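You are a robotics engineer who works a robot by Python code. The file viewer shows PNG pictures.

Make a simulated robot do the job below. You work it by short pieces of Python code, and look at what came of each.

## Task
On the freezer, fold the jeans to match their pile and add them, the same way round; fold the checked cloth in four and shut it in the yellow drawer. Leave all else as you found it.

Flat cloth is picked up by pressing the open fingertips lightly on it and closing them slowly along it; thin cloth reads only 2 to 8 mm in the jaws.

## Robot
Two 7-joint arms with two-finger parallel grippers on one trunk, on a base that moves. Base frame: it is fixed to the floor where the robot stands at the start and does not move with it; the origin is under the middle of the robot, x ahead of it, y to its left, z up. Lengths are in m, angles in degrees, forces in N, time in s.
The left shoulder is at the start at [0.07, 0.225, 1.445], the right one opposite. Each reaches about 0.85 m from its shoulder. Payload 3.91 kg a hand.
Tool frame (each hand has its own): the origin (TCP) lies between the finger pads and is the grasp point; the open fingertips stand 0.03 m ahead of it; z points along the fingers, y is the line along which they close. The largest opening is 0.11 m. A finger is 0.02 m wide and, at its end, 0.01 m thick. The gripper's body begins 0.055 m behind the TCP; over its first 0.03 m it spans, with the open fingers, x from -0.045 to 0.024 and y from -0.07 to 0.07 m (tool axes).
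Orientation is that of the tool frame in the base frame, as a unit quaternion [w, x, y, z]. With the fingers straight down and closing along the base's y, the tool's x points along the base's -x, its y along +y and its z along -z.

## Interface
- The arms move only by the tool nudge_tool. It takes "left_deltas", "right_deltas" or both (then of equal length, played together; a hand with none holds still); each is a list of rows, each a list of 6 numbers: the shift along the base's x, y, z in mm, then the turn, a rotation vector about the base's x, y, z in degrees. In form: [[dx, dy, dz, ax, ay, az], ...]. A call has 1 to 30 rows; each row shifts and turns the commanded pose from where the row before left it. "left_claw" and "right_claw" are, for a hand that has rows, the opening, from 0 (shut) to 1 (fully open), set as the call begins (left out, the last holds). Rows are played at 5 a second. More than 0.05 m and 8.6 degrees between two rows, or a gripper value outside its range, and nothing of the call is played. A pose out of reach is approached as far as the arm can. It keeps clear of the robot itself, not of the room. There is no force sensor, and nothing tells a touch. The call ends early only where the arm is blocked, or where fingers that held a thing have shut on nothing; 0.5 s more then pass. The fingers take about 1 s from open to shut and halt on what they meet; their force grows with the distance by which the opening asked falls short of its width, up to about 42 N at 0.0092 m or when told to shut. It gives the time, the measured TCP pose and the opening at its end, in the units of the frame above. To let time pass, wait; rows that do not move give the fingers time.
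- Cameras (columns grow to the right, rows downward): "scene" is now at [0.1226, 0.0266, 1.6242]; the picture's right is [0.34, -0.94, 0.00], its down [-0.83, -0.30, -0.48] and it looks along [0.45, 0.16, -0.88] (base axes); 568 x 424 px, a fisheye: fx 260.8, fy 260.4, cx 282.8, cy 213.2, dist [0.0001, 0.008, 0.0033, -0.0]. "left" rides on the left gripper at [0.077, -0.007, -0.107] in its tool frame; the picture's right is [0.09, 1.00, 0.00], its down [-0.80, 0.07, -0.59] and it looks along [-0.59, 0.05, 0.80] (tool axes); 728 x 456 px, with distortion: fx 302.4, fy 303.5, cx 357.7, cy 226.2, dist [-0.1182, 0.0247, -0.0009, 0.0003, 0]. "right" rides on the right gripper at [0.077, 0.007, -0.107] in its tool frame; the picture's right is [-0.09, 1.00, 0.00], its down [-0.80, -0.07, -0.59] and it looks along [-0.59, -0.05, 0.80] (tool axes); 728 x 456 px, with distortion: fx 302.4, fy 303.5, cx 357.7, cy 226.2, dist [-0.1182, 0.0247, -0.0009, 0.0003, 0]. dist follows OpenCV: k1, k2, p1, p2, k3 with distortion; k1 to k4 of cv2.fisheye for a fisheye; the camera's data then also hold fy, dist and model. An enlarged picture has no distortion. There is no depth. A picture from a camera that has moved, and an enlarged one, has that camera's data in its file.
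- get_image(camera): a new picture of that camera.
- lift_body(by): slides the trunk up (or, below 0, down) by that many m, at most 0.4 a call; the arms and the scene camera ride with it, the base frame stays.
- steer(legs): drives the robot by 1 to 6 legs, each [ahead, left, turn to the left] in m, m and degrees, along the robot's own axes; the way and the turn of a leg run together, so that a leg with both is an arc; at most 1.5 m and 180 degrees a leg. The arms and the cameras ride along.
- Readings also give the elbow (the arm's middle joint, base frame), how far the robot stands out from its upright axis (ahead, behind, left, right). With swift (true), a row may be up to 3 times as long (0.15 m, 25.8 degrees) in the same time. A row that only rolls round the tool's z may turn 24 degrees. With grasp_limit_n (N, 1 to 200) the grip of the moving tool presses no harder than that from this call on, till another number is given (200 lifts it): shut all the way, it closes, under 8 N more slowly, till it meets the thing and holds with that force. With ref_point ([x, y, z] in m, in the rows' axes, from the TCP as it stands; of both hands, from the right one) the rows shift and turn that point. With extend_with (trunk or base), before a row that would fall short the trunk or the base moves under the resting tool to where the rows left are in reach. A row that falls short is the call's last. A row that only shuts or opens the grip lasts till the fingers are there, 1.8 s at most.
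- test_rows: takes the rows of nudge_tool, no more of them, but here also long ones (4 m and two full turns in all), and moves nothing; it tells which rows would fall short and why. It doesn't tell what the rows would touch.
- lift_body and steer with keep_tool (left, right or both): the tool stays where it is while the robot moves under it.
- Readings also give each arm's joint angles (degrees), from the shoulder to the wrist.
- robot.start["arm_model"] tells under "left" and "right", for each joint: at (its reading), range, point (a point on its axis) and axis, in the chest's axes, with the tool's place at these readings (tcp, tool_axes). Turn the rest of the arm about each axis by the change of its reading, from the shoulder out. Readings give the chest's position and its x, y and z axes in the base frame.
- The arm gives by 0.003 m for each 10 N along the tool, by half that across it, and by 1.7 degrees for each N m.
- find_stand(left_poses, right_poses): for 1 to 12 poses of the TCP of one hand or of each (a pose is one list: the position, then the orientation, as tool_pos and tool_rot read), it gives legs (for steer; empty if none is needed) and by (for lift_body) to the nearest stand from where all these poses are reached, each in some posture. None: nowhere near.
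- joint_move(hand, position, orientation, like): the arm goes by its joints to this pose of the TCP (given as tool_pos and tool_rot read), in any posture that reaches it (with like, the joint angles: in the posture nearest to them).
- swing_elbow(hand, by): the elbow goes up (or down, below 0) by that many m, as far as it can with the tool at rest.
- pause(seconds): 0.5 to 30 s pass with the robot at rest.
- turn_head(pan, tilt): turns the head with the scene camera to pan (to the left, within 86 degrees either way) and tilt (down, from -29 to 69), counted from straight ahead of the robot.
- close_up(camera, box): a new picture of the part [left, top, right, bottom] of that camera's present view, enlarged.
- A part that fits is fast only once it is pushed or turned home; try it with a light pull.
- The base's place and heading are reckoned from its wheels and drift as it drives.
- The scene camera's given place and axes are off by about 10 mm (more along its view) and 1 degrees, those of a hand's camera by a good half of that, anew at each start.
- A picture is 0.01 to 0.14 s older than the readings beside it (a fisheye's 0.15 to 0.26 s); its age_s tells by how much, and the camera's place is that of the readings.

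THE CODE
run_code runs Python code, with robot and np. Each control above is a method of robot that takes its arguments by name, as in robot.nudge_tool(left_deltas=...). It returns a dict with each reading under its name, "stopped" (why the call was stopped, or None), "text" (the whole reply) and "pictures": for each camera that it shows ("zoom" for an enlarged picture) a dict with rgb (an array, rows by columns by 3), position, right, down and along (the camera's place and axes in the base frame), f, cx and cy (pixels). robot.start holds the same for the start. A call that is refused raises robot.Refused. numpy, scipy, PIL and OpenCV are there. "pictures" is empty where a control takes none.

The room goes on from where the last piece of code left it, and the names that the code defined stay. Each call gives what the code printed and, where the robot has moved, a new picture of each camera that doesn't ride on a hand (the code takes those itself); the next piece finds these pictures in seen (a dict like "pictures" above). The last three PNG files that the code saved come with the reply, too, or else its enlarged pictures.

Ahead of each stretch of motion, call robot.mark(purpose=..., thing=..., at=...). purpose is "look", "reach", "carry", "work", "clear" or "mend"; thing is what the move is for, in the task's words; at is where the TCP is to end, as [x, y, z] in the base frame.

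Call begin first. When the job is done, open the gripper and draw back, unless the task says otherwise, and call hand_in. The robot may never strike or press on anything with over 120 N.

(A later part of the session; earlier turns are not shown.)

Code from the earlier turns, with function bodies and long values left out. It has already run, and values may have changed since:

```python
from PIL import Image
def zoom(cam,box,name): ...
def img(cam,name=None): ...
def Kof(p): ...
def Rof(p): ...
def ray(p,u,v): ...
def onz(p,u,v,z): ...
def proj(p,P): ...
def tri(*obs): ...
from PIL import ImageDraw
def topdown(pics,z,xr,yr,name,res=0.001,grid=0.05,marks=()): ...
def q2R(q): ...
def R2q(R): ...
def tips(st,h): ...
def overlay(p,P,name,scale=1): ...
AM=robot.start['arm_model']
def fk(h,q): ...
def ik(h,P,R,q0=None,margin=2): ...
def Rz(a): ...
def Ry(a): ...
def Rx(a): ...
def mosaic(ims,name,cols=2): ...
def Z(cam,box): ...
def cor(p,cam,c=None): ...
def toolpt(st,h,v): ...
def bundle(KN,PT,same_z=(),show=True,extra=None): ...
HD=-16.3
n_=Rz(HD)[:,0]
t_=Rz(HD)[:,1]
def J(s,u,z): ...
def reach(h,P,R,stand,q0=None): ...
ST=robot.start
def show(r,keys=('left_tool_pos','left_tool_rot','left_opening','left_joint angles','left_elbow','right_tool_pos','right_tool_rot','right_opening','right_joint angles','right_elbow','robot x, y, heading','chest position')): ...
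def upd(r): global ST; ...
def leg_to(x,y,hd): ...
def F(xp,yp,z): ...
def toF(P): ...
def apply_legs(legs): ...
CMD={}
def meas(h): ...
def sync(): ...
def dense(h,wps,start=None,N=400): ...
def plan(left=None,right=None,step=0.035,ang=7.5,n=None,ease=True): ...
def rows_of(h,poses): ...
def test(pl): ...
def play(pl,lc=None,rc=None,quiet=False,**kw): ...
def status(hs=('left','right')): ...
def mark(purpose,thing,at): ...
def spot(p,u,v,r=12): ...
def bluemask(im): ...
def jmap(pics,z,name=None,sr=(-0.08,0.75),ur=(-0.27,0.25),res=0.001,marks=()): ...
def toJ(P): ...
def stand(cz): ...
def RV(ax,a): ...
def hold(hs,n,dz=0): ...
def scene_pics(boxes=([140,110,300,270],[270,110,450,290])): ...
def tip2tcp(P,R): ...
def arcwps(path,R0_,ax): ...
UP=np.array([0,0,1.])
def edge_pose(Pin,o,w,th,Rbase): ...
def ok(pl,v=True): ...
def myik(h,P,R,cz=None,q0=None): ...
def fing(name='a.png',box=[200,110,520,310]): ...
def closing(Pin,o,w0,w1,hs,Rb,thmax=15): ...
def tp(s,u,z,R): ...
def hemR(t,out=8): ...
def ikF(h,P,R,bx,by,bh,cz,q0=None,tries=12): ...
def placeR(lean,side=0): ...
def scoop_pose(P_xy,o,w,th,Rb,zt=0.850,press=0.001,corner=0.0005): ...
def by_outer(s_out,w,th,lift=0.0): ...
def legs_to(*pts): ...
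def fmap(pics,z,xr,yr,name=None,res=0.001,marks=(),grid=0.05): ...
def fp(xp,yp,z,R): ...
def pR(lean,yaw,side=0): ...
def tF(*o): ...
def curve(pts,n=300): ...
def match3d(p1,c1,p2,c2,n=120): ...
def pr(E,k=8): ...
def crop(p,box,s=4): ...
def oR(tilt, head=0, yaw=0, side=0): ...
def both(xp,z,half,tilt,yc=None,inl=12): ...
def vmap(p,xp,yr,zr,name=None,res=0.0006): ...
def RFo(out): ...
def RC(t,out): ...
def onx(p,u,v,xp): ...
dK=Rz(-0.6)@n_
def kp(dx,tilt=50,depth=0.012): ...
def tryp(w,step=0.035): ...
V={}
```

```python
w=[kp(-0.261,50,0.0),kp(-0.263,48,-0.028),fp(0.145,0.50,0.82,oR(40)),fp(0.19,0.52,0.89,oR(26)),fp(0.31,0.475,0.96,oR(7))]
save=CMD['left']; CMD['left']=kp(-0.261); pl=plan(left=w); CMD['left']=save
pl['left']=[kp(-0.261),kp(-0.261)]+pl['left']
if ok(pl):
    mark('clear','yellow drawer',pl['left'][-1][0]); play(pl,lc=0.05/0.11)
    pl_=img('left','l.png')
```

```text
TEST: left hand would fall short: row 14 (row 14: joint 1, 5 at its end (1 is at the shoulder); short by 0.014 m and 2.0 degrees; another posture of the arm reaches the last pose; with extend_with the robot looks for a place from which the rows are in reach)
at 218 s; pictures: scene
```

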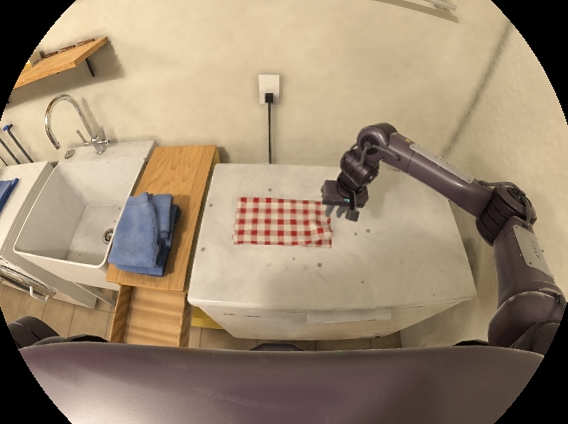

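```python
print(AM['left']['range']); print(AM['right']['range'])
for end in [fp(0.32,0.475,0.92,oR(8)),fp(0.33,0.48,0.93,oR(10)),fp(0.33,0.50,0.93,oR(8)),fp(0.33,0.48,0.93,oR(8,0,0,-8)),fp(0.33,0.48,0.95,oR(8,0,0,-12)),fp(0.33,0.48,0.95,oR(8,0,-30,-5)),fp(0.33,0.48,0.95,oR(8,0,30,-5))]:
    w=[kp(-0.261,50,0.0),kp(-0.263,48,-0.028),fp(0.145,0.50,0.82,oR(40)),fp(0.19,0.52,0.89,oR(26)),end]
    tryp(w)
    q=ST['left_joint angles']
    for P,R in plan(left=w)['left']:
        q,e1,e2,el=myik('left',P,R,q0=q)
    print(np.round(q),e1,e2,el)
```

```text
[[-66.0, 170.0], [-23.0, 147.0], [-147.0, 147.0], [2.0, 144.0], [-84.0, 84.0], [-115.0, 115.0], [-172.0, 172.0]]
[[-66.0, 170.0], [-23.0, 147.0], [-147.0, 147.0], [2.0, 144.0], [-84.0, 84.0], [-115.0, 115.0], [-172.0, 172.0]]
12 every row is in reach
[-60.  30.  51. 130. -82. -32.  75.] 0.0 0.0 [0.118 0.428 1.205]
12 every row is in reach
[-59.  30.  53. 131. -82. -31.  74.] 0.0 0.0 [0.119 0.428 1.205]
12 every row is in reach
[-61.  35.  54. 127. -82. -28.  76.] 0.0 0.0 [0.135 0.446 1.218]
12 every row is in reach
[-62.  37.  54. 125. -82. -18.  76.] 0.0 0.0 [0.141 0.454 1.227]
12 every row is in reach
[-64.  38.  57. 124. -82. -12.  76.] 7.6 1.7 [0.142 0.459 1.236]
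12 every row is in reach
[-64.  37.  57. 130. -82. -20.  49.] 4.6 1.2 [0.135 0.454 1.233]
13 every row is in reach
[-64.  37.  57. 130. -82. -20. 109.] 4.6 1.2 [0.135 0.454 1.233]
at 218 s; pictures: scene
```

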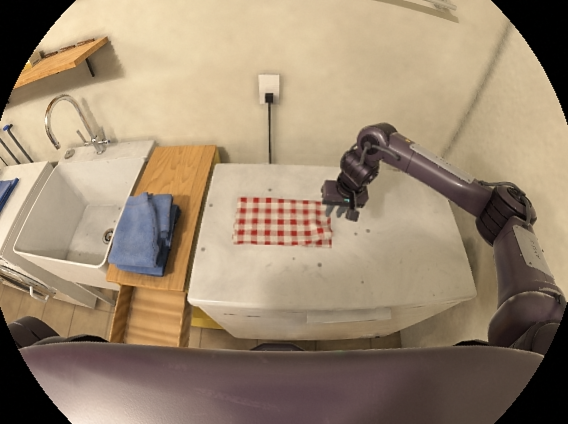

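```python
w=[kp(-0.261,50,0.0),kp(-0.263,48,-0.028),fp(0.145,0.50,0.82,oR(40)),fp(0.19,0.52,0.89,oR(26)),fp(0.33,0.48,0.93,oR(8,0,0,-4))]
save=CMD['left']; CMD['left']=kp(-0.261); pl=plan(left=w); CMD['left']=save
pl['left']=[kp(-0.261),kp(-0.261)]+pl['left']
if ok(pl):
    mark('clear','yellow drawer',pl['left'][-1][0]); play(pl,lc=0.05/0.11)
    pl_=img('left','l.png')
```

```text
TEST: every row is in reach
left pos [0.448  0.3711 0.9581] err mm [-0.  -0.2 -1.5] rot err 0.4 open 0.0504 q [-63.4, 35.9, 53.5, 128.6, -80.3, -23.8, 77.7] elbow [0.133, 0.451, 1.229]
t 221.4 chest [0.1472, 0.0164, 1.3437] base [0.1458, 0.0132, -16.5]
at 221 s; pictures: scene, l.png
```

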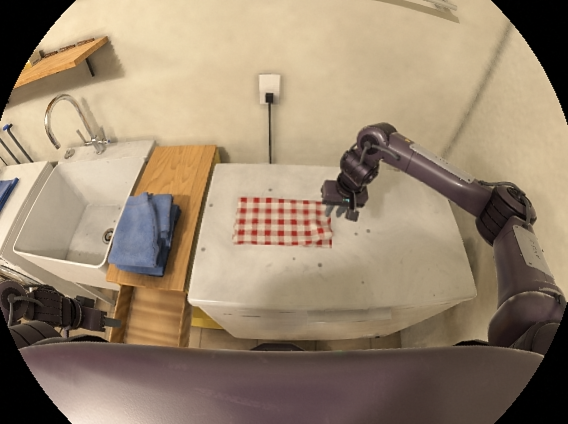

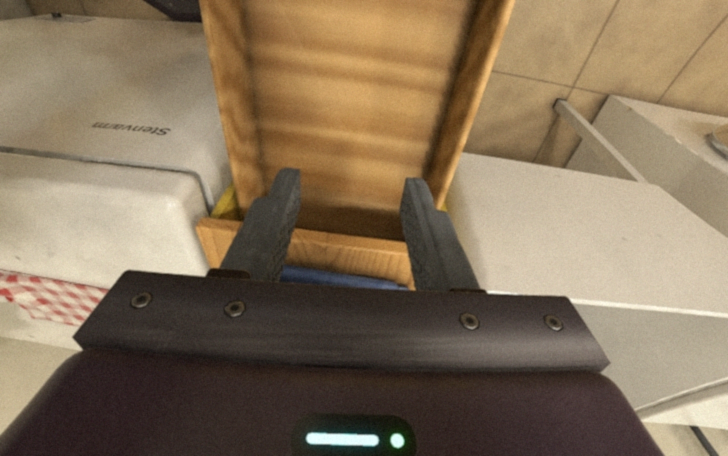

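```python
zl=zoom('left',[170,0,550,240],'zl.png'); zs=zoom('scene',[90,260,220,355],'zs.png')
print(zl['rgb'].shape,zs['rgb'].shape, toF(np.array(zl['position'])),zl['position'][2], toF(np.array(zs['position'])),zs['position'][2])
```

```text
(453, 728, 3) (568, 568, 3) [0.23421749 0.48169879] 1.0536 [0.26660068 0.05670518] 1.5302
at 221 s; pictures: zl.png, zs.png
```

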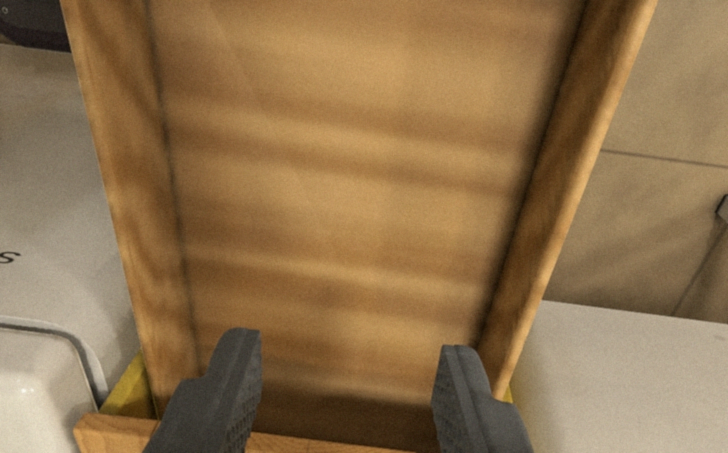

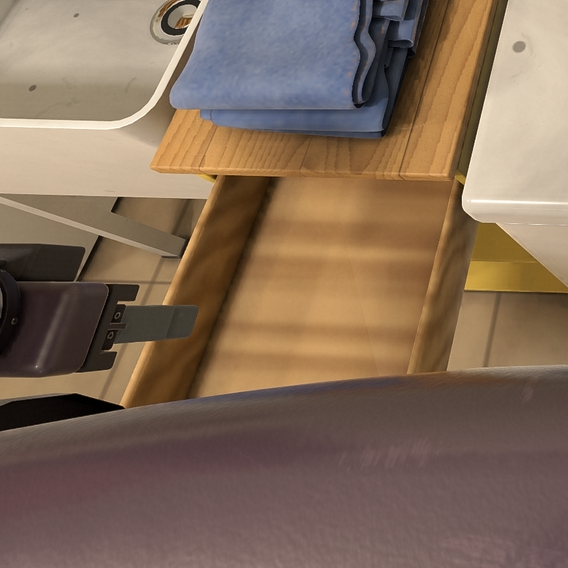

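```python
zlc=cor(zl,'left'); zsc=cor(zs,'scene')
def plane(p,a,b):
    o,d1=ray(p,*a); _,d2=ray(p,*b); n=np.cross(d1,d2); n/=np.linalg.norm(n); return n,n@o
def line_at(pl1,pl2,xp):
    A=np.array([pl1[0],pl2[0],n_]); P=np.linalg.solve(A,[pl1[1],pl2[1],xp]); return np.r_[toF(P),P[2]].round(4)
for nm,a,b in [('left floor',plane(zlc,(585,0),(478,340)),plane(zsc,(275,182),(190,395))),('left top outer',plane(zlc,(658,0),(503,400)),plane(zsc,(217,178),(122,403))),('right top',plane(zlc,(72,0),(160,415)),plane(zsc,(452,185),(408,372)))]:
    print(nm,line_at(a,b,0.28),line_at(a,b,0.43))
for z in (0.70,0.71,0.72,0.73):
    print(z,[toF(onz(zlc,u,v,z)).round(3) for u,v in[(147,0),(198,370),(585,0),(478,340)]])
for z in (0.79,0.80,0.81):
    print(z,[toF(onz(zlc,u,v,z)).round(3) for u,v in[(62,0),(155,415),(658,0),(503,400)]])
print(dK, toF(dK))
```

```text
left floor [0.28   0.574  0.7027] [0.43   0.5718 0.6982]
left top outer [0.28   0.582  0.7789] [0.43   0.5779 0.7823]
right top [0.28   0.3434 0.7751] [0.43   0.341  0.7794]
0.7 [array([0.274, 0.347]), array([0.524, 0.34 ]), array([0.254, 0.575]), array([0.462, 0.571])]
0.71 [array([0.273, 0.351]), array([0.515, 0.344]), array([0.254, 0.573]), array([0.456, 0.568])]
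0.72 [array([0.272, 0.355]), array([0.507, 0.349]), array([0.253, 0.57 ]), array([0.449, 0.566])]
0.73 [array([0.271, 0.358]), array([0.499, 0.353]), array([0.253, 0.567]), array([0.443, 0.563])]
0.79 [array([0.268, 0.347]), array([0.495, 0.341]), array([0.248, 0.579]), array([0.447, 0.575])]
0.8 [array([0.267, 0.353]), array([0.485, 0.346]), array([0.247, 0.575]), array([0.439, 0.571])]
0.81 [array([0.266, 0.358]), array([0.475, 0.352]), array([0.247, 0.571]), array([0.431, 0.568])]
[ 0.95681358 -0.29070219  0.        ] [ 0.99994517 -0.01047178]
at 221 s; pictures: none, as the robot has not moved
```

```python
zs=Z('scene',[215,170,355,275]); fmap([cor(zs,'scene')],0.853,(0.56,0.84),(-0.15,0.25),'m.png',res=0.0005)
def seq(yc=0.08,ol=12,orr=5):
    L=[fp(0.50,0.30,0.96,oR(ol)),fp(0.615,0.17,0.90,oR(ol)),fp(0.62,0.17,0.851,oR(ol)),fp(0.62,0.12,0.98,oR(ol)),fp(0.635,0.13,1.06,oR(ol,-45,0,0)),]
    Rr=[fp(0.72,0.03,0.94,oR(0,0,90)),fp(0.765,0.17,0.90,oR(-orr,0,179)),fp(0.765,0.17,0.851,oR(-orr,0,179)),fp(0.765,0.12,0.98,oR(-orr,0,179)),fp(0.735,0.03,1.06,oR(-orr,-45,179))]
    for xp,z,t in[(0.60,1.13,10),(0.70,0.99,10),(0.72,0.96,10),(0.62,0.90,25),(0.58,0.86,35)]:
        l,r=both(xp,z,0.072,t,yc); L.append(l); Rr.append(r)
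    return {'left':L,'right':Rr}
pl=seq(); ok(pl)
for bh,cz in[(0,1.344),(0,1.44),(15,1.40),(25,1.40)]:
    print('---',bh,cz)
    for h in('left','right'):
        q=np.array(ST[h+'_joint angles'],float)
        c=F(0.136,0.054,cz); B=Rz(HD+bh)
        for k,(P,R) in enumerate(pl[h]):
            q,e1,e2=ik(h,B.T@(P-c),B.T@R,q)
            el=B@fk(h,q)[2][3]+c
            print(h,k,np.round(q).astype(int),e1,e2,toF(el).round(2),round(el[2],2))
```

```text
TEST: left hand would fall short: row 7, 8 (row 7: the arm would meet the other arm; short by 0.152 m and 0.0 degrees; another posture of the arm reaches the last pose; with extend_with the robot looks for a place from which the rows are in reach)
right hand would fall short: row 2, 3, 4, 5, 7, 8 (row 2: the arm would meet the robot's body; short by 0.102 m and 60.0 degrees; another posture of the arm reaches the last pose
--- 0 1.344
left 0 [ 40  67 -56 128 -82 -32 142] 0.0 0.0 [0.29 0.55] 1.25
left 1 [ 50  32 -67  93 -82 -42 138] 0.0 0.0 [0.41 0.42] 1.18
left 2 [ 48  31 -70  86 -71 -43 129] 0.0 0.0 [0.4  0.42] 1.17
left 3 [ 79  26 -90  97 -82 -22 159] 0.0 0.0 [0.47 0.39] 1.29
left 4 [ 87  34 -85  99 -82  -6 110] 0.0 0.0 [0.46 0.43] 1.33
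left 5 [ 121   18 -112  106  -82   14   83] 0.0 0.0 [0.46 0.35] 1.49
left 6 [ 103    7 -125   76  -68    7   70] 0.0 0.0 [0.5 0.3] 1.4
left 7 [  98    4 -128   68  -65    7   67] 0.0 0.0 [0.5  0.28] 1.38
left 8 [  95    8 -132   97  -61  -25   93] 0.0 0.0 [0.5 0.3] 1.36
left 9 [  86    2 -136  100  -64  -43  107] 0.0 0.0 [0.5  0.28] 1.31
right 0 [  86   -3 -112   42  -72   13   49] 0.0 0.0 [ 0.5  -0.14] 1.32
right 1 [  85  -21 -145   31  -37   40  -10] 40.7 13.7 [ 0.48 -0.05] 1.3
right 2 [  78  -21 -145   27  -35   36  -13] 48.6 15.3 [ 0.47 -0.05] 1.27
right 3 [  93  -21 -145   30  -48   50  -18] 19.6 7.4 [ 0.48 -0.05] 1.34
right 4 [ 104   -5 -128   47  -68   42   11] 0.0 0.0 [ 0.49 -0.13] 1.41
right 5 [ 119   20 -109  106  -73   14   85] 0.0 0.0 [ 0.46 -0.26] 1.48
right 6 [ 102   10 -122   78  -60    8   70] 0.0 0.0 [ 0.5  -0.21] 1.4
right 7 [  98    6 -124   70  -57    9   67] 0.0 0.0 [ 0.5  -0.19] 1.37
right 8 [  94   12 -129   99  -50  -27   85] 0.0 0.0 [ 0.5  -0.22] 1.35
right 9 [  86    7 -134  102  -48  -48   93] 0.0 0.0 [ 0.5 -0.2] 1.31
--- 0 1.44
left 0 [ -7  36  -9 114 -82 -59 104] 0.0 0.0 [0.19 0.45] 1.2
left 1 [ 19  20 -35  82 -57 -66  89] 0.0 0.0 [0.31 0.37] 1.18
left 2 [ 21  21 -44  74 -44 -58  83] 0.0 0.0 [0.32 0.37] 1.18
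left 3 [ 47  22 -64  85 -82 -48 137] 0.0 0.0 [0.42 0.37] 1.25
left 4 [ 64  31 -72  92 -82 -24  98] 0.0 0.0 [0.44 0.42] 1.33
left 5 [ 103   18 -111  102  -82   -2   83] 0.0 0.0 [0.49 0.35] 1.5
left 6 [  86    6 -120   64  -67   -5   62] 0.0 0.0 [0.5  0.29] 1.41
left 7 [  82    2 -122   52  -63   -3   58] 0.0 0.0 [0.5  0.27] 1.39
left 8 [  76    9 -128   82  -55  -35   80] 0.0 0.0 [0.49 0.31] 1.36
left 9 [  68    6 -134   82  -50  -52   87] 0.0 0.0 [0.48 0.29] 1.32
right 0 [  77  -14 -137   28  -54   30   57] 0.0 0.0 [ 0.48 -0.09] 1.36
right 1 [  72  -21 -145   23  -33   32  -15] 58.8 17.1 [ 0.46 -0.05] 1.34
right 2 [  66  -21 -145   19  -31   27  -17] 73.0 19.1 [ 0.45 -0.05] 1.31
right 3 [  80  -21 -145   23  -44   41  -20] 29.6 10.1 [ 0.47 -0.05] 1.38
right 4 [  91   -8 -128   38  -65   35    8] 0.0 0.0 [ 0.5  -0.12] 1.44
right 5 [ 105   20 -111  104  -70    0   83] 0.0 0.0 [ 0.48 -0.26] 1.51
right 6 [  88    8 -121   68  -56    0   64] 0.0 0.0 [ 0.5  -0.19] 1.42
right 7 [  83    3 -123   57  -53    3   60] 0.0 0.0 [ 0.5  -0.17] 1.39
right 8 [  78   10 -130   85  -40  -32   74] 0.0 0.0 [ 0.49 -0.21] 1.37
right 9 [  71    6 -138   86  -31  -50   76] 0.0 0.0 [ 0.48 -0.19] 1.33
--- 15 1.4
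left 0 [ 40  43 -60 109 -82 -42 125] 0.0 0.0 [0.24 0.51] 1.23
left 1 [ 49  12 -71  71 -69 -46 115] 0.0 0.0 [0.35 0.39] 1.21
left 2 [ 48   9 -76  62 -58 -43 107] 0.0 0.0 [0.35 0.37] 1.2
left 3 [ 61   5 -76  73 -82 -39 135] 0.0 0.0 [0.4  0.36] 1.26
left 4 [ 76  10 -80  78 -82 -16  94] 0.0 0.0 [0.41 0.4 ] 1.33
left 5 [ 107   -1 -107   88  -82    5   73] 0.0 0.0 [0.43 0.34] 1.48
left 6 [  86  -17 -119   44  -70    2   51] 0.0 0.0 [0.44 0.26] 1.37
left 7 [ 70 -21 -78  17 -70 -37  16] 0.0 0.0 [0.42 0.23] 1.31
left 8 [ 62   4 -99  73 -63 -51  50] 0.0 0.0 [0.4  0.36] 1.26
left 9 [  60    7 -113   81  -45  -61   52] 0.0 0.0 [0.39 0.37] 1.24
right 0 [  78   24 -104   62  -69   -1   54] 0.0 0.0 [ 0.55 -0.18] 1.34
right 1 [  73  -14 -145   15  -48   42  -19] 19.0 6.4 [0.5 0. ] 1.3
right 2 [  68  -13 -145   13  -42   38  -18] 29.0 8.9 [ 0.49 -0.  ] 1.28
right 3 [  83  -10 -145   20  -60   50  -28] 0.0 0.0 [ 0.52 -0.01] 1.35
right 4 [ 102   24 -124   71  -65   25   19] 0.0 0.0 [ 0.55 -0.18] 1.45
right 5 [ 114   41 -114  120  -74    2   92] 0.0 0.0 [ 0.52 -0.27] 1.49
right 6 [  97   32 -125   90  -56   -3   74] 0.0 0.0 [ 0.55 -0.22] 1.42
right 7 [  93   29 -126   83  -53   -2   70] 0.0 0.0 [ 0.55 -0.2 ] 1.41
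right 8 [  85   29 -132  103  -45  -38   84] 0.0 0.0 [ 0.55 -0.21] 1.37
right 9 [  76   23 -136  102  -40  -58   89] 0.0 0.0 [ 0.55 -0.18] 1.32
--- 25 1.4
left 0 [ 48  31 -68 100 -82 -42 121] 0.0 0.0 [0.23 0.5 ] 1.23
left 1 [ 53  -2 -76  59 -65 -43 108] 0.0 0.0 [0.33 0.36] 1.22
left 2 [ 51  -5 -81  49 -55 -39 100] 0.0 0.0 [0.33 0.34] 1.22
left 3 [ 59  -9 -73  61 -80 -44 123] 0.0 0.0 [0.36 0.33] 1.26
left 4 [ 75  -5 -79  64 -82 -18  84] 0.0 0.0 [0.38 0.37] 1.33
left 5 [ 106  -14 -105   76  -82    5   65] 0.0 0.0 [0.39 0.32] 1.47
left 6 [ 43 -21 -44  49 -22 -87 -46] 4.4 1.4 [0.33 0.26] 1.21
left 7 [ 46 -21 -47  40 -26 -77 -40] 12.5 3.8 [0.34 0.26] 1.22
left 8 [ 32   0 -70  72 -16 -74 -27] 0.0 0.0 [0.26 0.34] 1.15
left 9 [ 36   8 -93  78   3 -68 -20] 0.0 0.0 [0.25 0.38] 1.16
right 0 [ 75  42 -99  75 -69  -6  58] 0.0 0.0 [ 0.58 -0.19] 1.34
right 1 [  73   -5 -145   16  -51   46  -20] 2.2 0.8 [0.53 0.03] 1.3
right 2 [  68   -5 -145   13  -44   42  -17] 10.6 3.4 [0.52 0.02] 1.27
right 3 [  77   -2 -111    4  -82   23  -56] 8.6 2.3 [0.54 0.03] 1.33
right 4 [ 87  46 -95  78 -82   5  13] 0.0 0.0 [ 0.58 -0.21] 1.39
right 5 [ 112   58 -111  128  -82   -2   94] 0.0 0.0 [ 0.54 -0.27] 1.46
right 6 [  96   50 -121   99  -60  -10   73] 0.0 0.0 [ 0.57 -0.23] 1.41
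right 7 [  92   47 -122   92  -56   -9   70] 0.0 0.0 [ 0.58 -0.22] 1.4
right 8 [  81   46 -129  110  -45  -44   82] 0.0 0.0 [ 0.57 -0.22] 1.35
right 9 [  72   37 -134  108  -37  -64   86] 0.0 0.0 [ 0.57 -0.18] 1.31
at 221 s; pictures: scene, m.png
```

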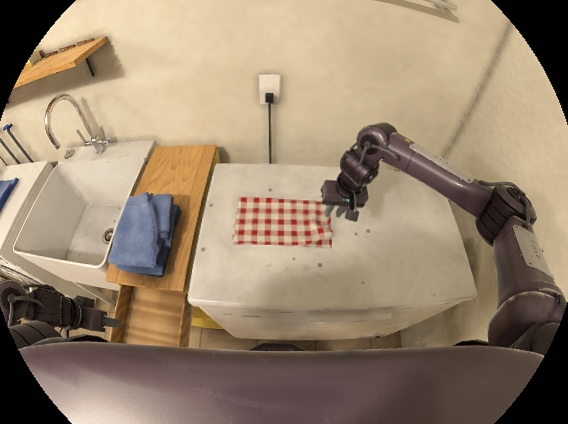

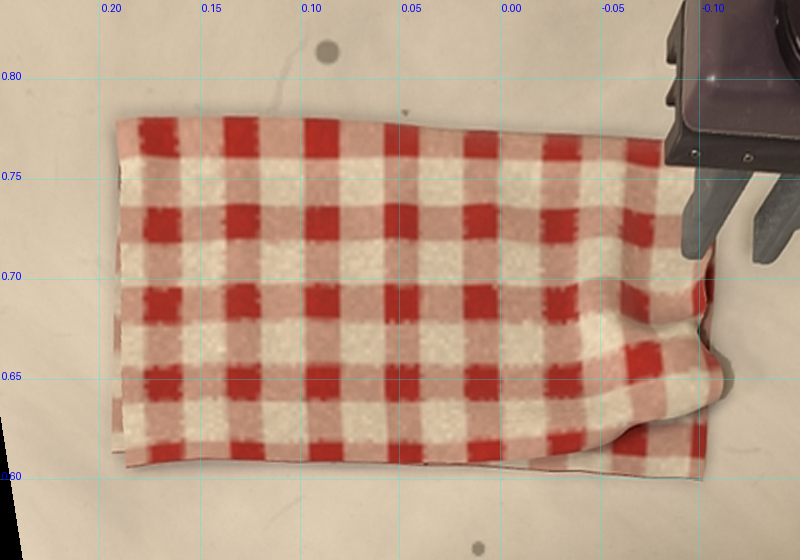

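```python
def pair(c,hd,s,z,half,tilt,inl=0,inr=0):
    # c: F point on the centre line, hd: heading in F, s: distance along it
    d=np.array([np.cos(np.radians(hd)),np.sin(np.radians(hd))]); e=np.array([-d[1],d[0]])
    a=np.array(c)+s*d+half*e; b=np.array(c)+s*d-half*e
    return fp(a[0],a[1],z,oR(tilt,hd,-90,-inl)), fp(b[0],b[1],z,oR(tilt,hd,90,inr))
l,r=both(0.6,1.0,0.07,10,0.1); print(toF(l[1][:,0]),toF(l[1][:,2]),toF(r[1][:,0]),toF(r[1][:,2]))
def seq2(ol=12,orr=0,hd=15,c=(0.50,0.11)):
    L=[fp(0.50,0.30,0.96,oR(ol)),fp(0.615,0.17,0.90,oR(ol)),fp(0.62,0.17,0.851,oR(ol)),fp(0.62,0.15,0.98,oR(ol)),fp(0.60,0.18,1.06,oR(ol,-40,0,0)),]
    Rr=[fp(0.72,0.1,0.94,oR(0,0,90)),fp(0.765,0.17,0.90,oR(-orr,0,179)),fp(0.765,0.17,0.851,oR(-orr,0,179)),fp(0.765,0.15,0.98,oR(-orr,0,179)),fp(0.71,0.087,1.06,oR(-orr,-40,179))]
    for s,z,t in[(0.03,1.13,10),(0.15,1.0,10),(0.22,0.95,10),(0.12,0.90,25),(0.06,0.86,35)]:
        l,r=pair(c,hd,s,z,0.072,t); L.append(l); Rr.append(r)
    return {'left':L,'right':Rr}
pl=seq2()
for bh,cz in[(20,1.344),(27,1.344)]:
    print('---',bh,cz)
    for h in('left','right'):
        q=np.array(ST[h+'_joint angles'],float)
        c=F(0.136,0.054,cz); B=Rz(HD+bh)
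        for k,(P,R) in enumerate(pl[h]):
            q,e1,e2=ik(h,B.T@(P-c),B.T@R,q)
            el=B@fk(h,q)[2][3]+c; wr=B@fk(h,q)[2][5]+c
            print(h,k,np.round(q).astype(int),e1,e2,toF(el).round(2),round(el[2],2),toF(wr).round(2),round(wr[2],2))
```

```text
[-0.03610349  0.9781476 ] [0.16985355 0.20791169] [-0. -1.] [0.17364818 0.        ]
--- 20 1.344
left 0 [ 66  40 -81 112 -82 -28 137] 0.0 0.0 [0.27 0.53] 1.25 [0.45 0.3 ] 1.18
left 1 [ 66   7 -87  73 -73 -31 130] 0.0 0.0 [0.37 0.39] 1.22 [0.57 0.17] 1.11
left 2 [ 63   4 -91  66 -65 -30 124] 0.0 0.0 [0.37 0.38] 1.21 [0.57 0.17] 1.07
left 3 [ 76   4 -86  77 -82 -24 140] 0.0 0.0 [0.4  0.39] 1.27 [0.57 0.15] 1.2
left 4 [ 87  15 -86  90 -82  -6 104] 0.0 0.0 [0.38 0.44] 1.33 [0.57 0.21] 1.28
left 5 [111  16 -96 113 -82   9  92] 0.0 0.0 [0.36 0.44] 1.45 [0.47 0.18] 1.35
left 6 [  98    7 -111   83  -68    1   71] 0.0 0.0 [0.39 0.41] 1.38 [0.59 0.21] 1.22
left 7 [  91   -3 -118   58  -61    7   59] 0.0 0.0 [0.41 0.36] 1.34 [0.66 0.23] 1.17
left 8 [  89    7 -122   93  -53  -27   79] 0.0 0.0 [0.4  0.41] 1.33 [0.51 0.19] 1.1
left 9 [  81    4 -129  100  -51  -50   88] 0.0 0.0 [0.4  0.39] 1.29 [0.42 0.16] 1.04
right 0 [ 81  24 -97  64 -77  -2  61] 0.0 0.0 [ 0.57 -0.14] 1.3 [0.72 0.1 ] 1.16
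right 1 [  86   -5 -142   33  -52   38  -15] 0.0 0.0 [0.54 0.  ] 1.31 [0.76 0.17] 1.12
right 2 [  74  -11 -145   15  -51   41  -20] 2.2 0.8 [0.51 0.02] 1.25 [0.76 0.17] 1.07
right 3 [  93    6 -121   44  -70   24  -27] 0.0 0.0 [ 0.56 -0.05] 1.35 [0.77 0.15] 1.2
right 4 [ 103   28 -109   79  -79   14   22] 0.0 0.0 [ 0.57 -0.16] 1.4 [0.71 0.09] 1.28
right 5 [ 118   44 -103  131  -82   10   91] 0.0 0.0 [ 0.53 -0.25] 1.45 [0.51 0.04] 1.35
right 6 [ 102   35 -116  101  -66   -4   70] 0.0 0.0 [ 0.57 -0.2 ] 1.39 [0.63 0.07] 1.22
right 7 [  95   26 -119   80  -59    0   60] 0.0 0.0 [ 0.58 -0.15] 1.36 [0.69 0.09] 1.17
right 8 [  90   35 -126  109  -48  -34   73] 0.0 0.0 [ 0.57 -0.2 ] 1.33 [0.54 0.05] 1.1
right 9 [  83   31 -136  114  -36  -58   75] 0.0 0.0 [ 0.57 -0.18] 1.3 [0.45 0.02] 1.04
--- 27 1.344
left 0 [ 68  31 -82 106 -82 -28 133] 0.0 0.0 [0.25 0.52] 1.25 [0.45 0.3 ] 1.18
left 1 [ 67  -3 -89  65 -71 -29 125] 0.0 0.0 [0.35 0.38] 1.23 [0.57 0.17] 1.12
left 2 [ 63  -6 -93  57 -63 -28 118] 0.0 0.0 [0.35 0.36] 1.21 [0.57 0.17] 1.07
left 3 [ 74  -6 -84  68 -82 -26 133] 0.0 0.0 [0.37 0.37] 1.27 [0.57 0.15] 1.2
left 4 [ 87   5 -85  82 -82  -6  98] 0.0 0.0 [0.36 0.43] 1.33 [0.56 0.21] 1.27
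left 5 [110   8 -94 107 -82   9  87] 0.0 0.0 [0.33 0.43] 1.45 [0.47 0.18] 1.35
left 6 [  96   -3 -110   74  -68    2   66] 0.0 0.0 [0.37 0.39] 1.37 [0.59 0.21] 1.22
left 7 [  88  -15 -118   43  -63   10   52] 0.0 0.0 [0.39 0.33] 1.33 [0.66 0.23] 1.17
left 8 [  87   -1 -121   86  -53  -25   74] 0.0 0.0 [0.37 0.4 ] 1.32 [0.51 0.19] 1.1
left 9 [  81   -2 -128   96  -48  -47   82] 0.0 0.0 [0.37 0.39] 1.29 [0.42 0.16] 1.04
right 0 [ 79  36 -94  74 -78  -5  64] 0.0 0.0 [ 0.59 -0.15] 1.3 [0.72 0.1 ] 1.16
right 1 [  87   11 -128   47  -58   24  -19] 0.0 0.0 [ 0.58 -0.02] 1.32 [0.76 0.17] 1.12
right 2 [  80    6 -132   36  -54   26  -20] 0.0 0.0 [ 0.57 -0.  ] 1.28 [0.76 0.17] 1.07
right 3 [  98   19 -126   61  -64   23  -18] 0.0 0.0 [ 0.59 -0.06] 1.38 [0.77 0.15] 1.2
right 4 [ 109   39 -117   89  -75   15   27] 0.0 0.0 [ 0.59 -0.17] 1.42 [0.71 0.09] 1.28
right 5 [ 125   53 -109  137  -82   11   94] 0.0 0.0 [ 0.55 -0.25] 1.45 [0.51 0.04] 1.35
right 6 [ 106   45 -122  108  -65   -5   73] 0.0 0.0 [ 0.58 -0.2 ] 1.4 [0.63 0.07] 1.22
right 7 [  99   37 -124   88  -57   -1   64] 0.0 0.0 [ 0.59 -0.15] 1.37 [0.69 0.09] 1.17
right 8 [  93   43 -131  114  -47  -37   75] 0.0 0.0 [ 0.59 -0.19] 1.34 [0.54 0.05] 1.1
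right 9 [  85   37 -140  118  -34  -61   78] 0.0 0.0 [ 0.59 -0.16] 1.31 [0.45 0.02] 1.04
at 221 s; pictures: none, as the robot has not moved
```

```python
print(ST['stands out'])
mark('reach','checked cloth',F(0.765,0.17,0.88))
r=upd(robot.steer(legs=[[0,0,27]],keep_tool='left')); sync(); print(r['text'][:900]); status()
for h in('left','right'): print(h,toF(CMD[h][0]).round(3),CMD[h][0][2])
```

```text
[0.58, 0.26, 0.53, 0.45]
time_s: 226.5
left_tool_pos: [0.4522, 0.3697, 0.9573]
left_tool_rot: [0.062, 0.145, 0.986, -0.046]
left_opening: 0.0504
left_joint angles: [6.1, 64.2, -18.5, 117.7, -83.2, -24.6, 93.2]
left_elbow: [0.161, 0.52, 1.21]
right_tool_pos: [0.7011, -0.0381, 0.9492]
right_tool_rot: [0.044, -0.087, 0.994, 0.054]
right_opening: 0.0219
right_joint angles: [69.2, 34.9, -83.0, 80.4, -73.3, -15.4, 131.0]
right_elbow: [0.516, -0.3041, 1.255]
trunk travel left (down, up): [-0.839, 0.101]
robot x, y, heading: [0.1421, 0.0167, 9.8]
stands out: [0.58, 0.26, 0.57, 0.45]
chest position: [0.1486, 0.0191, 1.3438]
chest axes: [[0.9851, 0.1721, -0.0037], [-0.1721, 0.9851, -0.0008], [0.0036, 0.0014, 1.0]]
head pan, tilt: [0.0, 56.0]
left pos [0.4522 0.3697 0.9573] err mm [0. 0. 0.] rot err 0.0 open 0.0504 q [6.1, 64.2, -18.5, 117.7, -83.2, -24.6, 93.2] elbow [0.161, 0.52, 1.21]
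right pos [ 0.7011 -0.0381  0.9492] err mm [0. 0. 0.] rot err 0.0 open 0.0219 q [69.2, 34.9, -83.0, 80.4, -73.3, -15.4, 131.0] elbow [0.516, -0.3041, 1.255]
t 226.5 chest [0.1486, 0.0191, 1.3438] base [0.1421, 0.0167, 9.8]
left [0.33  0.482] 0.9573
right [0.684 0.16 ] 0.9492
at 226 s; pictures: scene
```

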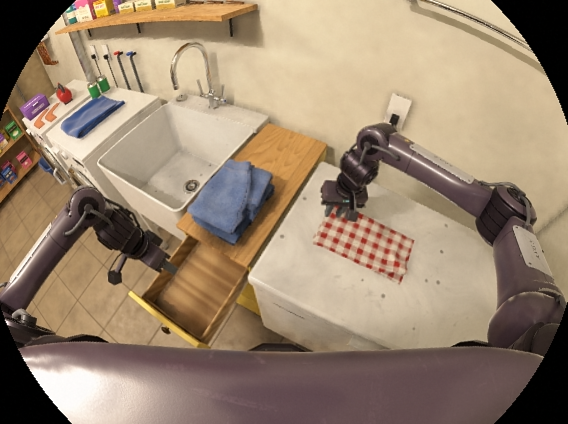

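```python
zs=Z('scene',[295,190,425,290]); pr_=img('right','r.png')
a=fmap([cor(zs,'scene')],0.853,(0.56,0.84),(-0.15,0.25),None,res=0.0006)
b=fmap([cor(pr_,'right')],0.853,(0.56,0.84),(-0.15,0.25),None,res=0.0006)
mosaic([a,b],'m.png',cols=2)
```

```text
at 226 s; pictures: r.png, m.png
```

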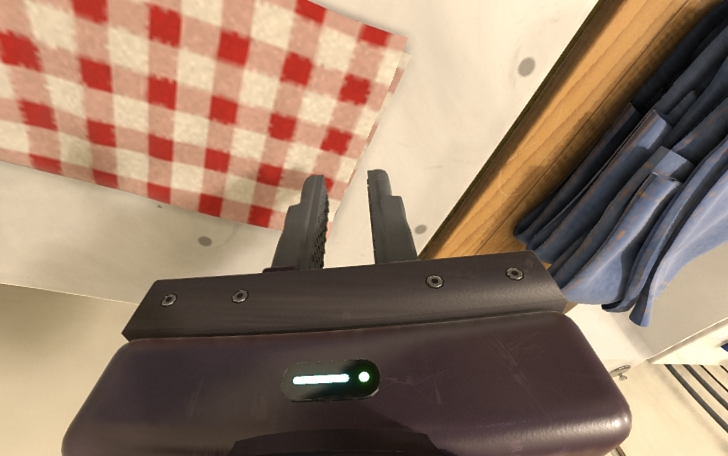

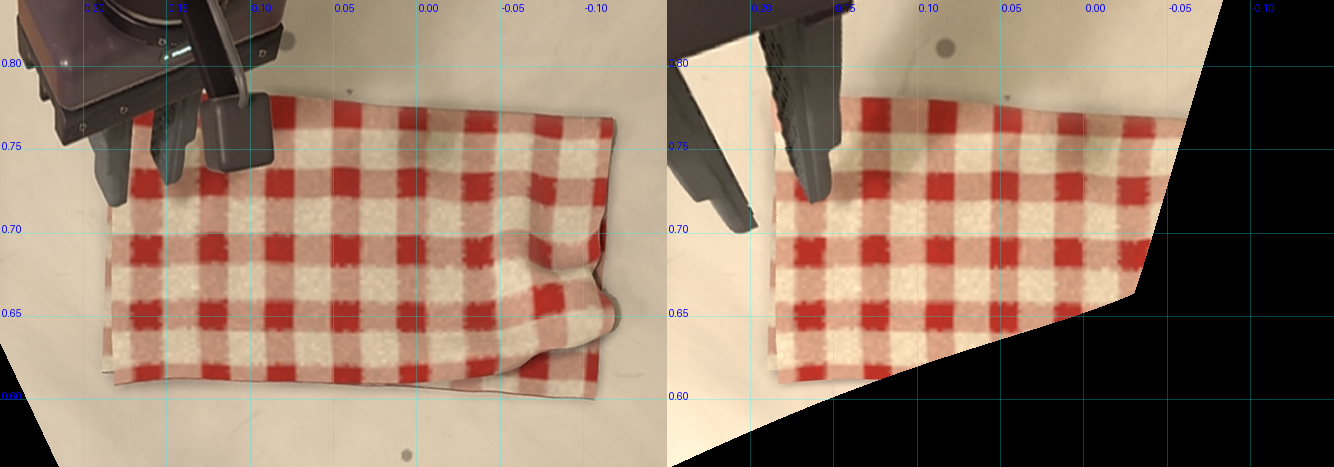

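```python
RL2=oR(6); RR2=oR(0,0,179.9)
Lw=[fp(0.41,0.35,0.965,oR(8)),fp(0.52,0.23,0.95,oR(8)),fp(0.615,0.165,0.905,RL2),fp(0.628,0.160,0.878,RL2)]
Rw=[fp(0.725,0.145,0.93,oR(0,0,80)),fp(0.755,0.15,0.915,oR(0,0,130)),fp(0.765,0.160,0.895,oR(0,0,165)),fp(0.765,0.160,0.878,RR2)]
pl=plan(left=Lw,right=Rw,ang=8.2); print(len(pl['left']))
if ok(pl):
    mark('reach','checked cloth',pl['left'][-1][0]); play(pl,lc=0.05/0.11,rc=0.05/0.11)
    pl_=img('left'); pr_=img('right'); mosaic([pl_['rgb'],pr_['rgb']],'h.png')
```

```text
20
TEST: every row is in reach
left pos [ 0.6446 -0.0228  0.9089] err mm [-0.1 -1.   1.1] rot err 0.2 open 0.0504 q [76.4, -14.0, -107.8, 52.4, -66.1, -6.1, 131.7] elbow [0.463, 0.209, 1.27]
right pos [ 0.7797 -0.063   0.9082] err mm [ 0.5 -1.9  0.2] rot err 0.3 open 0.0499 q [83.6, 13.8, -121.3, 46.4, -60.8, 17.1, -24.8] elbow [0.549, -0.196, 1.3]
t 231.6 chest [0.1509, 0.0166, 1.3432] base [0.1421, 0.0167, 9.8]
at 232 s; pictures: scene, h.png
```

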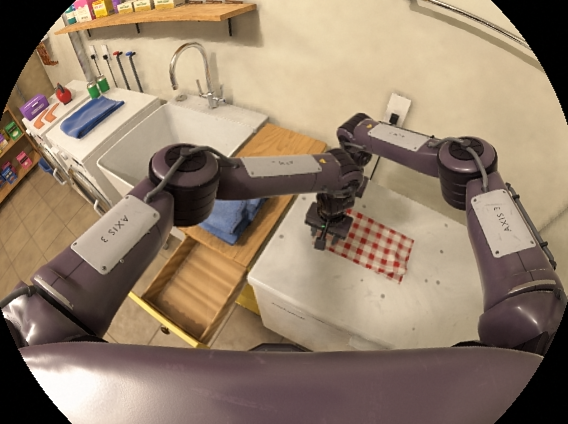

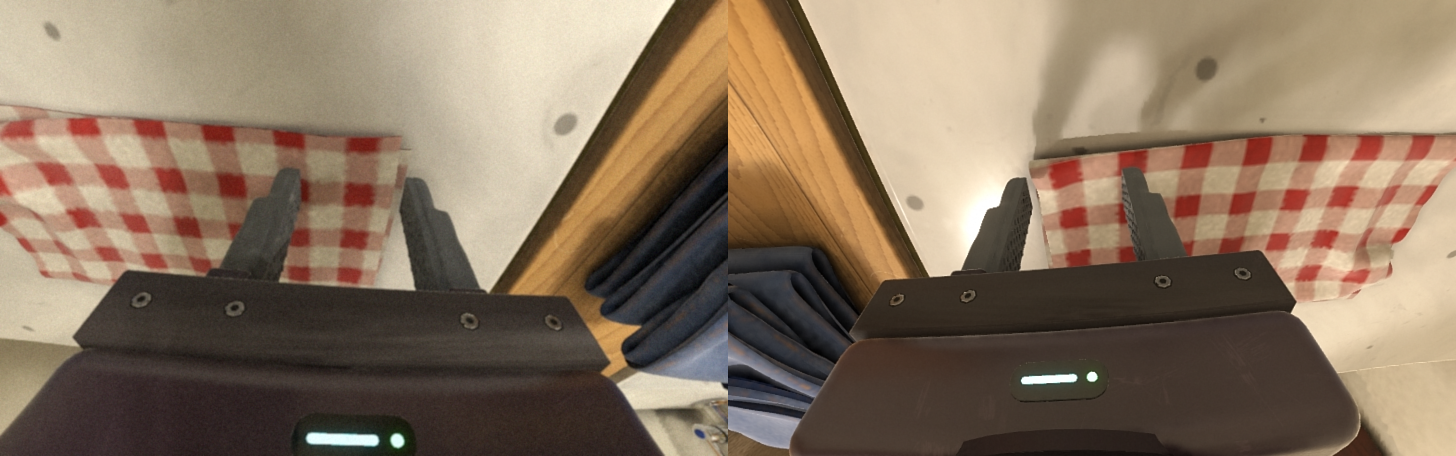

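```python
zl=Z('left',[260,100,460,230]); zr=Z('right',[250,110,450,240])
zlc=cor(zl,'left'); zrc=cor(zr,'right')
def draw(p,pts,col=(0,255,0)):
    I=Image.fromarray(p['rgb']); D=ImageDraw.Draw(I)
    for u,v in proj(p,np.array(pts)): D.ellipse([u-2,v-2,u+2,v+2],outline=col)
    return np.array(I)
def tipc(h,dz=0):
    P,R=meas(h); w=ST[h+'_opening']; out=[]
    for s in(-1,1):
        for sx in(-0.007,0.007):
            for t in(0,0.007): out.append(P+R@np.array([sx,s*(w/2+t),0.03])+np.array([0,0,dz]))
    return out
a=draw(zlc,tipc('left')); a=draw({**zlc,'rgb':a},tipc('left',-0.027),(0,0,255))
b=draw(zrc,tipc('right')); b=draw({**zrc,'rgb':b},tipc('right',-0.027),(0,0,255))
mosaic([a,b],'h.png')
a=fmap([zlc],0.852,(0.59,0.68),(0.11,0.21),None,res=0.0002,grid=0.01); b=fmap([zrc],0.853,(0.72,0.81),(0.11,0.21),None,res=0.0002,grid=0.01); mosaic([a,b],'m.png')
for h in('left','right'): P,R=meas(h); print(h,'y axis z',R[2,1],toF(R[:,1]),toF(P+0.03*R[:,2]))
```

```text
left y axis z 0.0027939269062355714 [-0.00140715  0.99999511] [0.6282237  0.15912197]
right y axis z 0.0008575215030013255 [-0.00241331 -0.99999672] [0.76586403 0.1583428 ]
at 232 s; pictures: h.png, m.png
```

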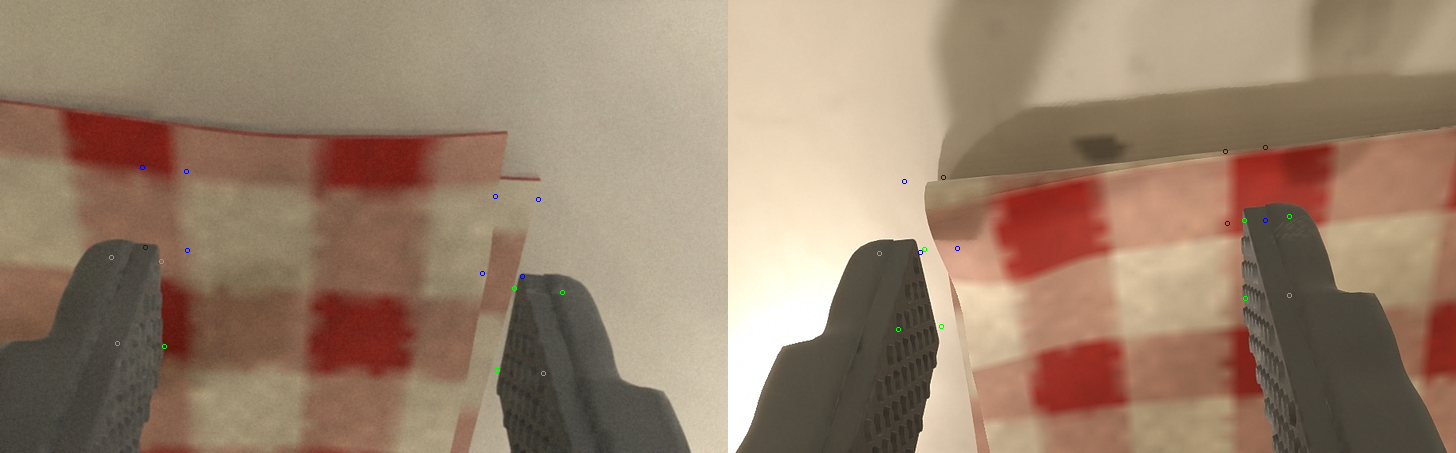

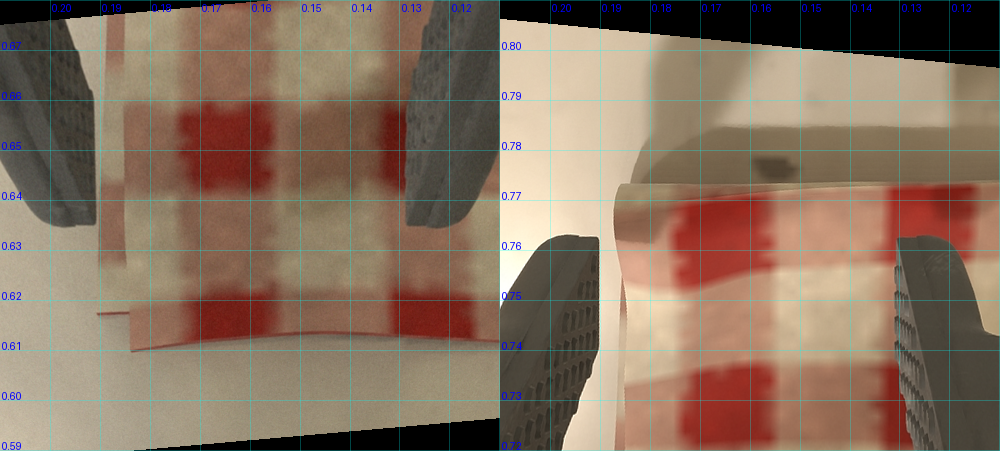

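```python
RL2=RV(n_,-1.0)@oR(6)
pl=plan(left=[fp(0.630,0.1595,0.862,RL2),fp(0.630,0.1595,0.8495,RL2)],right=[fp(0.758,0.157,0.866,RR2),fp(0.758,0.157,0.8495,RR2)],n=4)
if ok(pl):
    mark('reach','checked cloth',pl['left'][-1][0]); play(pl)
    zl=Z('left',[240,100,480,250]); zr=Z('right',[230,100,470,250]); mosaic([zl['rgb'],zr['rgb']],'h.png')
    for h in('left','right'): P,R=meas(h); print(h,'y axis z',R[2,1],toF(P+0.03*R[:,2]),(P+0.03*R[:,2])[2])
```

```text
TEST: every row is in reach
left pos [ 0.6465 -0.024   0.8835] err mm [-0.1 -1.6  4.2] rot err 0.4 open 0.0504 q [73.1, -15.9, -109.4, 46.3, -63.2, -5.2, 128.2] elbow [0.457, 0.198, 1.255]
right pos [ 0.7714 -0.0639  0.8822] err mm [-0.2 -1.8  2.7] rot err 0.3 open 0.0499 q [80.4, 13.2, -121.6, 44.8, -58.2, 16.0, -24.9] elbow [0.5461, -0.194, 1.284]
t 232.9 chest [0.1487, 0.0166, 1.3434] base [0.1421, 0.0167, 9.8]
left y axis z -0.011606212231592602 [0.63032548 0.15807139] 0.8536600326181132
right y axis z -0.005936687328470715 [0.75830311 0.1553529 ] 0.852200539698848
at 233 s; pictures: scene, h.png
```

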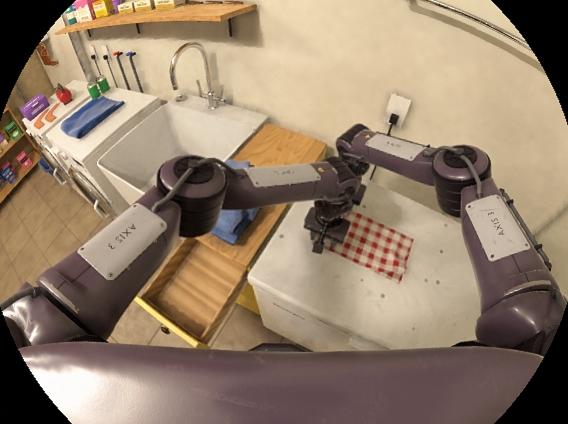

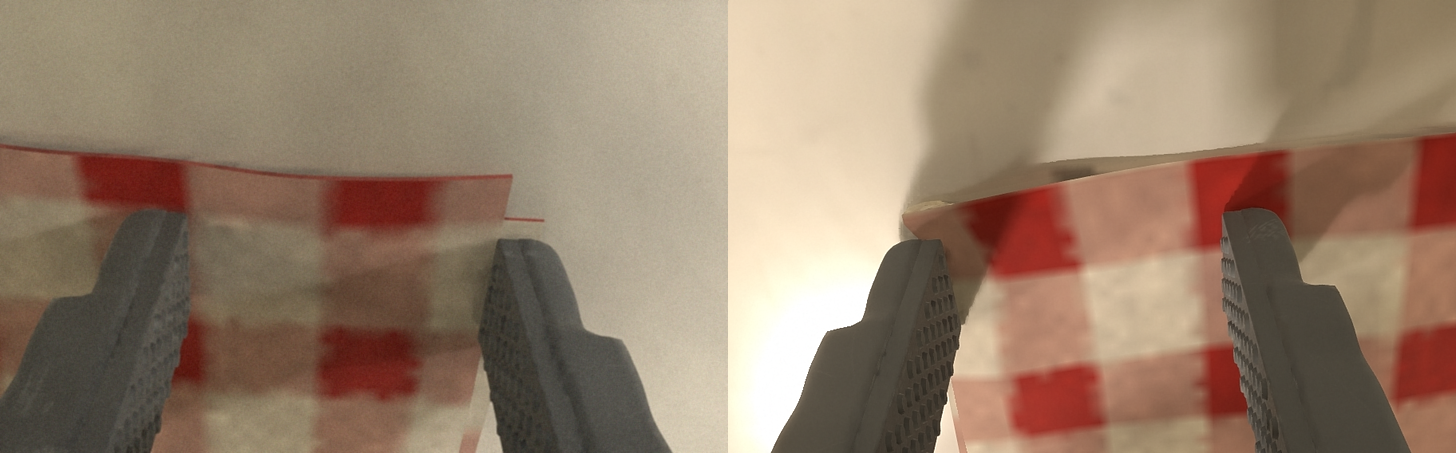

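```python
mark('work','checked cloth',fp(0.630,0.137,0.850,RL2)[0])
def shiftrows(h,d,n,lead=1):
    P,R=CMD[h]; return [(P,R)]*lead+[(P+np.array(d)*(k+1)/n,R) for k in range(n)]
pl={'left':shiftrows('left',-0.012*t_+0.0006*UP,10),'right':shiftrows('right',-0.012*t_,10)}
play(pl,lc=0.024/0.11,rc=0.024/0.11,grasp_limit_n=10)
zl=Z('left',[240,100,480,250]); zr=Z('right',[230,100,470,250]); mosaic([zl['rgb'],zr['rgb']],'h.png')
```

```text
left pos [ 0.6441 -0.0354  0.8835] err mm [ 0.9 -1.5  3.6] rot err 0.4 open 0.0223 q [72.5, -18.0, -109.2, 44.3, -63.6, -5.5, 128.3] elbow [0.454, 0.187, 1.253]
right pos [ 0.769  -0.0747  0.8824] err mm [ 0.8 -1.1  2.9] rot err 0.3 open 0.0237 q [81.0, 15.8, -121.1, 48.2, -58.0, 14.3, -24.8] elbow [0.546, -0.207, 1.287]
t 237.8 chest [0.1495, 0.017, 1.3432] base [0.1421, 0.0167, 9.8]
at 238 s; pictures: scene, h.png
```

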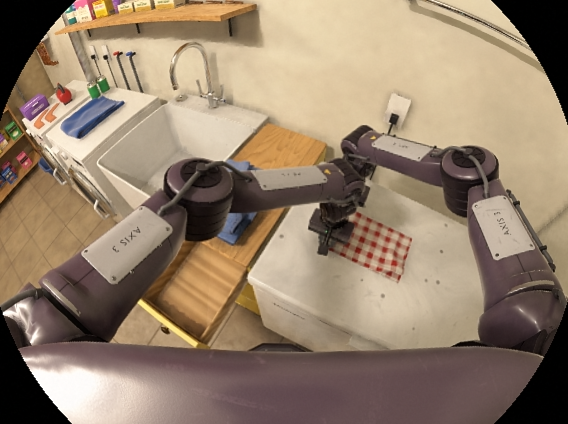

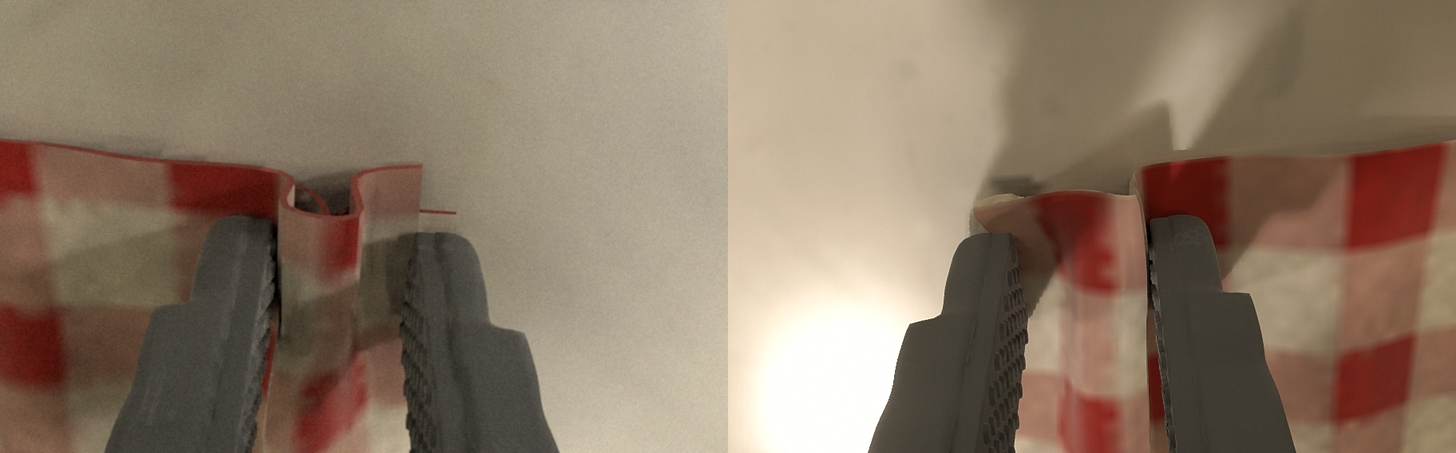

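```python
pl={'left':shiftrows('left',-0.008*t_+0.0008*UP,7),'right':shiftrows('right',-0.008*t_+0.0006*UP,7)}
play(pl,lc=0,rc=0,grasp_limit_n=10)
zl=Z('left',[240,100,480,250]); zr=Z('right',[230,100,470,250]); mosaic([zl['rgb'],zr['rgb']],'h.png')
```

```text
left pos [ 0.6421 -0.0432  0.8835] err mm [ 1.1 -1.7  2.8] rot err 0.3 open 0.0103 q [72.2, -19.2, -109.1, 43.4, -63.7, -5.8, 128.6] elbow [0.452, 0.181, 1.252]
right pos [ 0.7673 -0.0825  0.8824] err mm [ 1.3 -1.2  2.3] rot err 0.3 open 0.0108 q [81.2, 17.3, -120.9, 49.3, -58.0, 14.2, -25.0] elbow [0.546, -0.215, 1.288]
t 241.1 chest [0.1496, 0.0169, 1.3432] base [0.1422, 0.0168, 9.8]
at 241 s; pictures: scene, h.png
```

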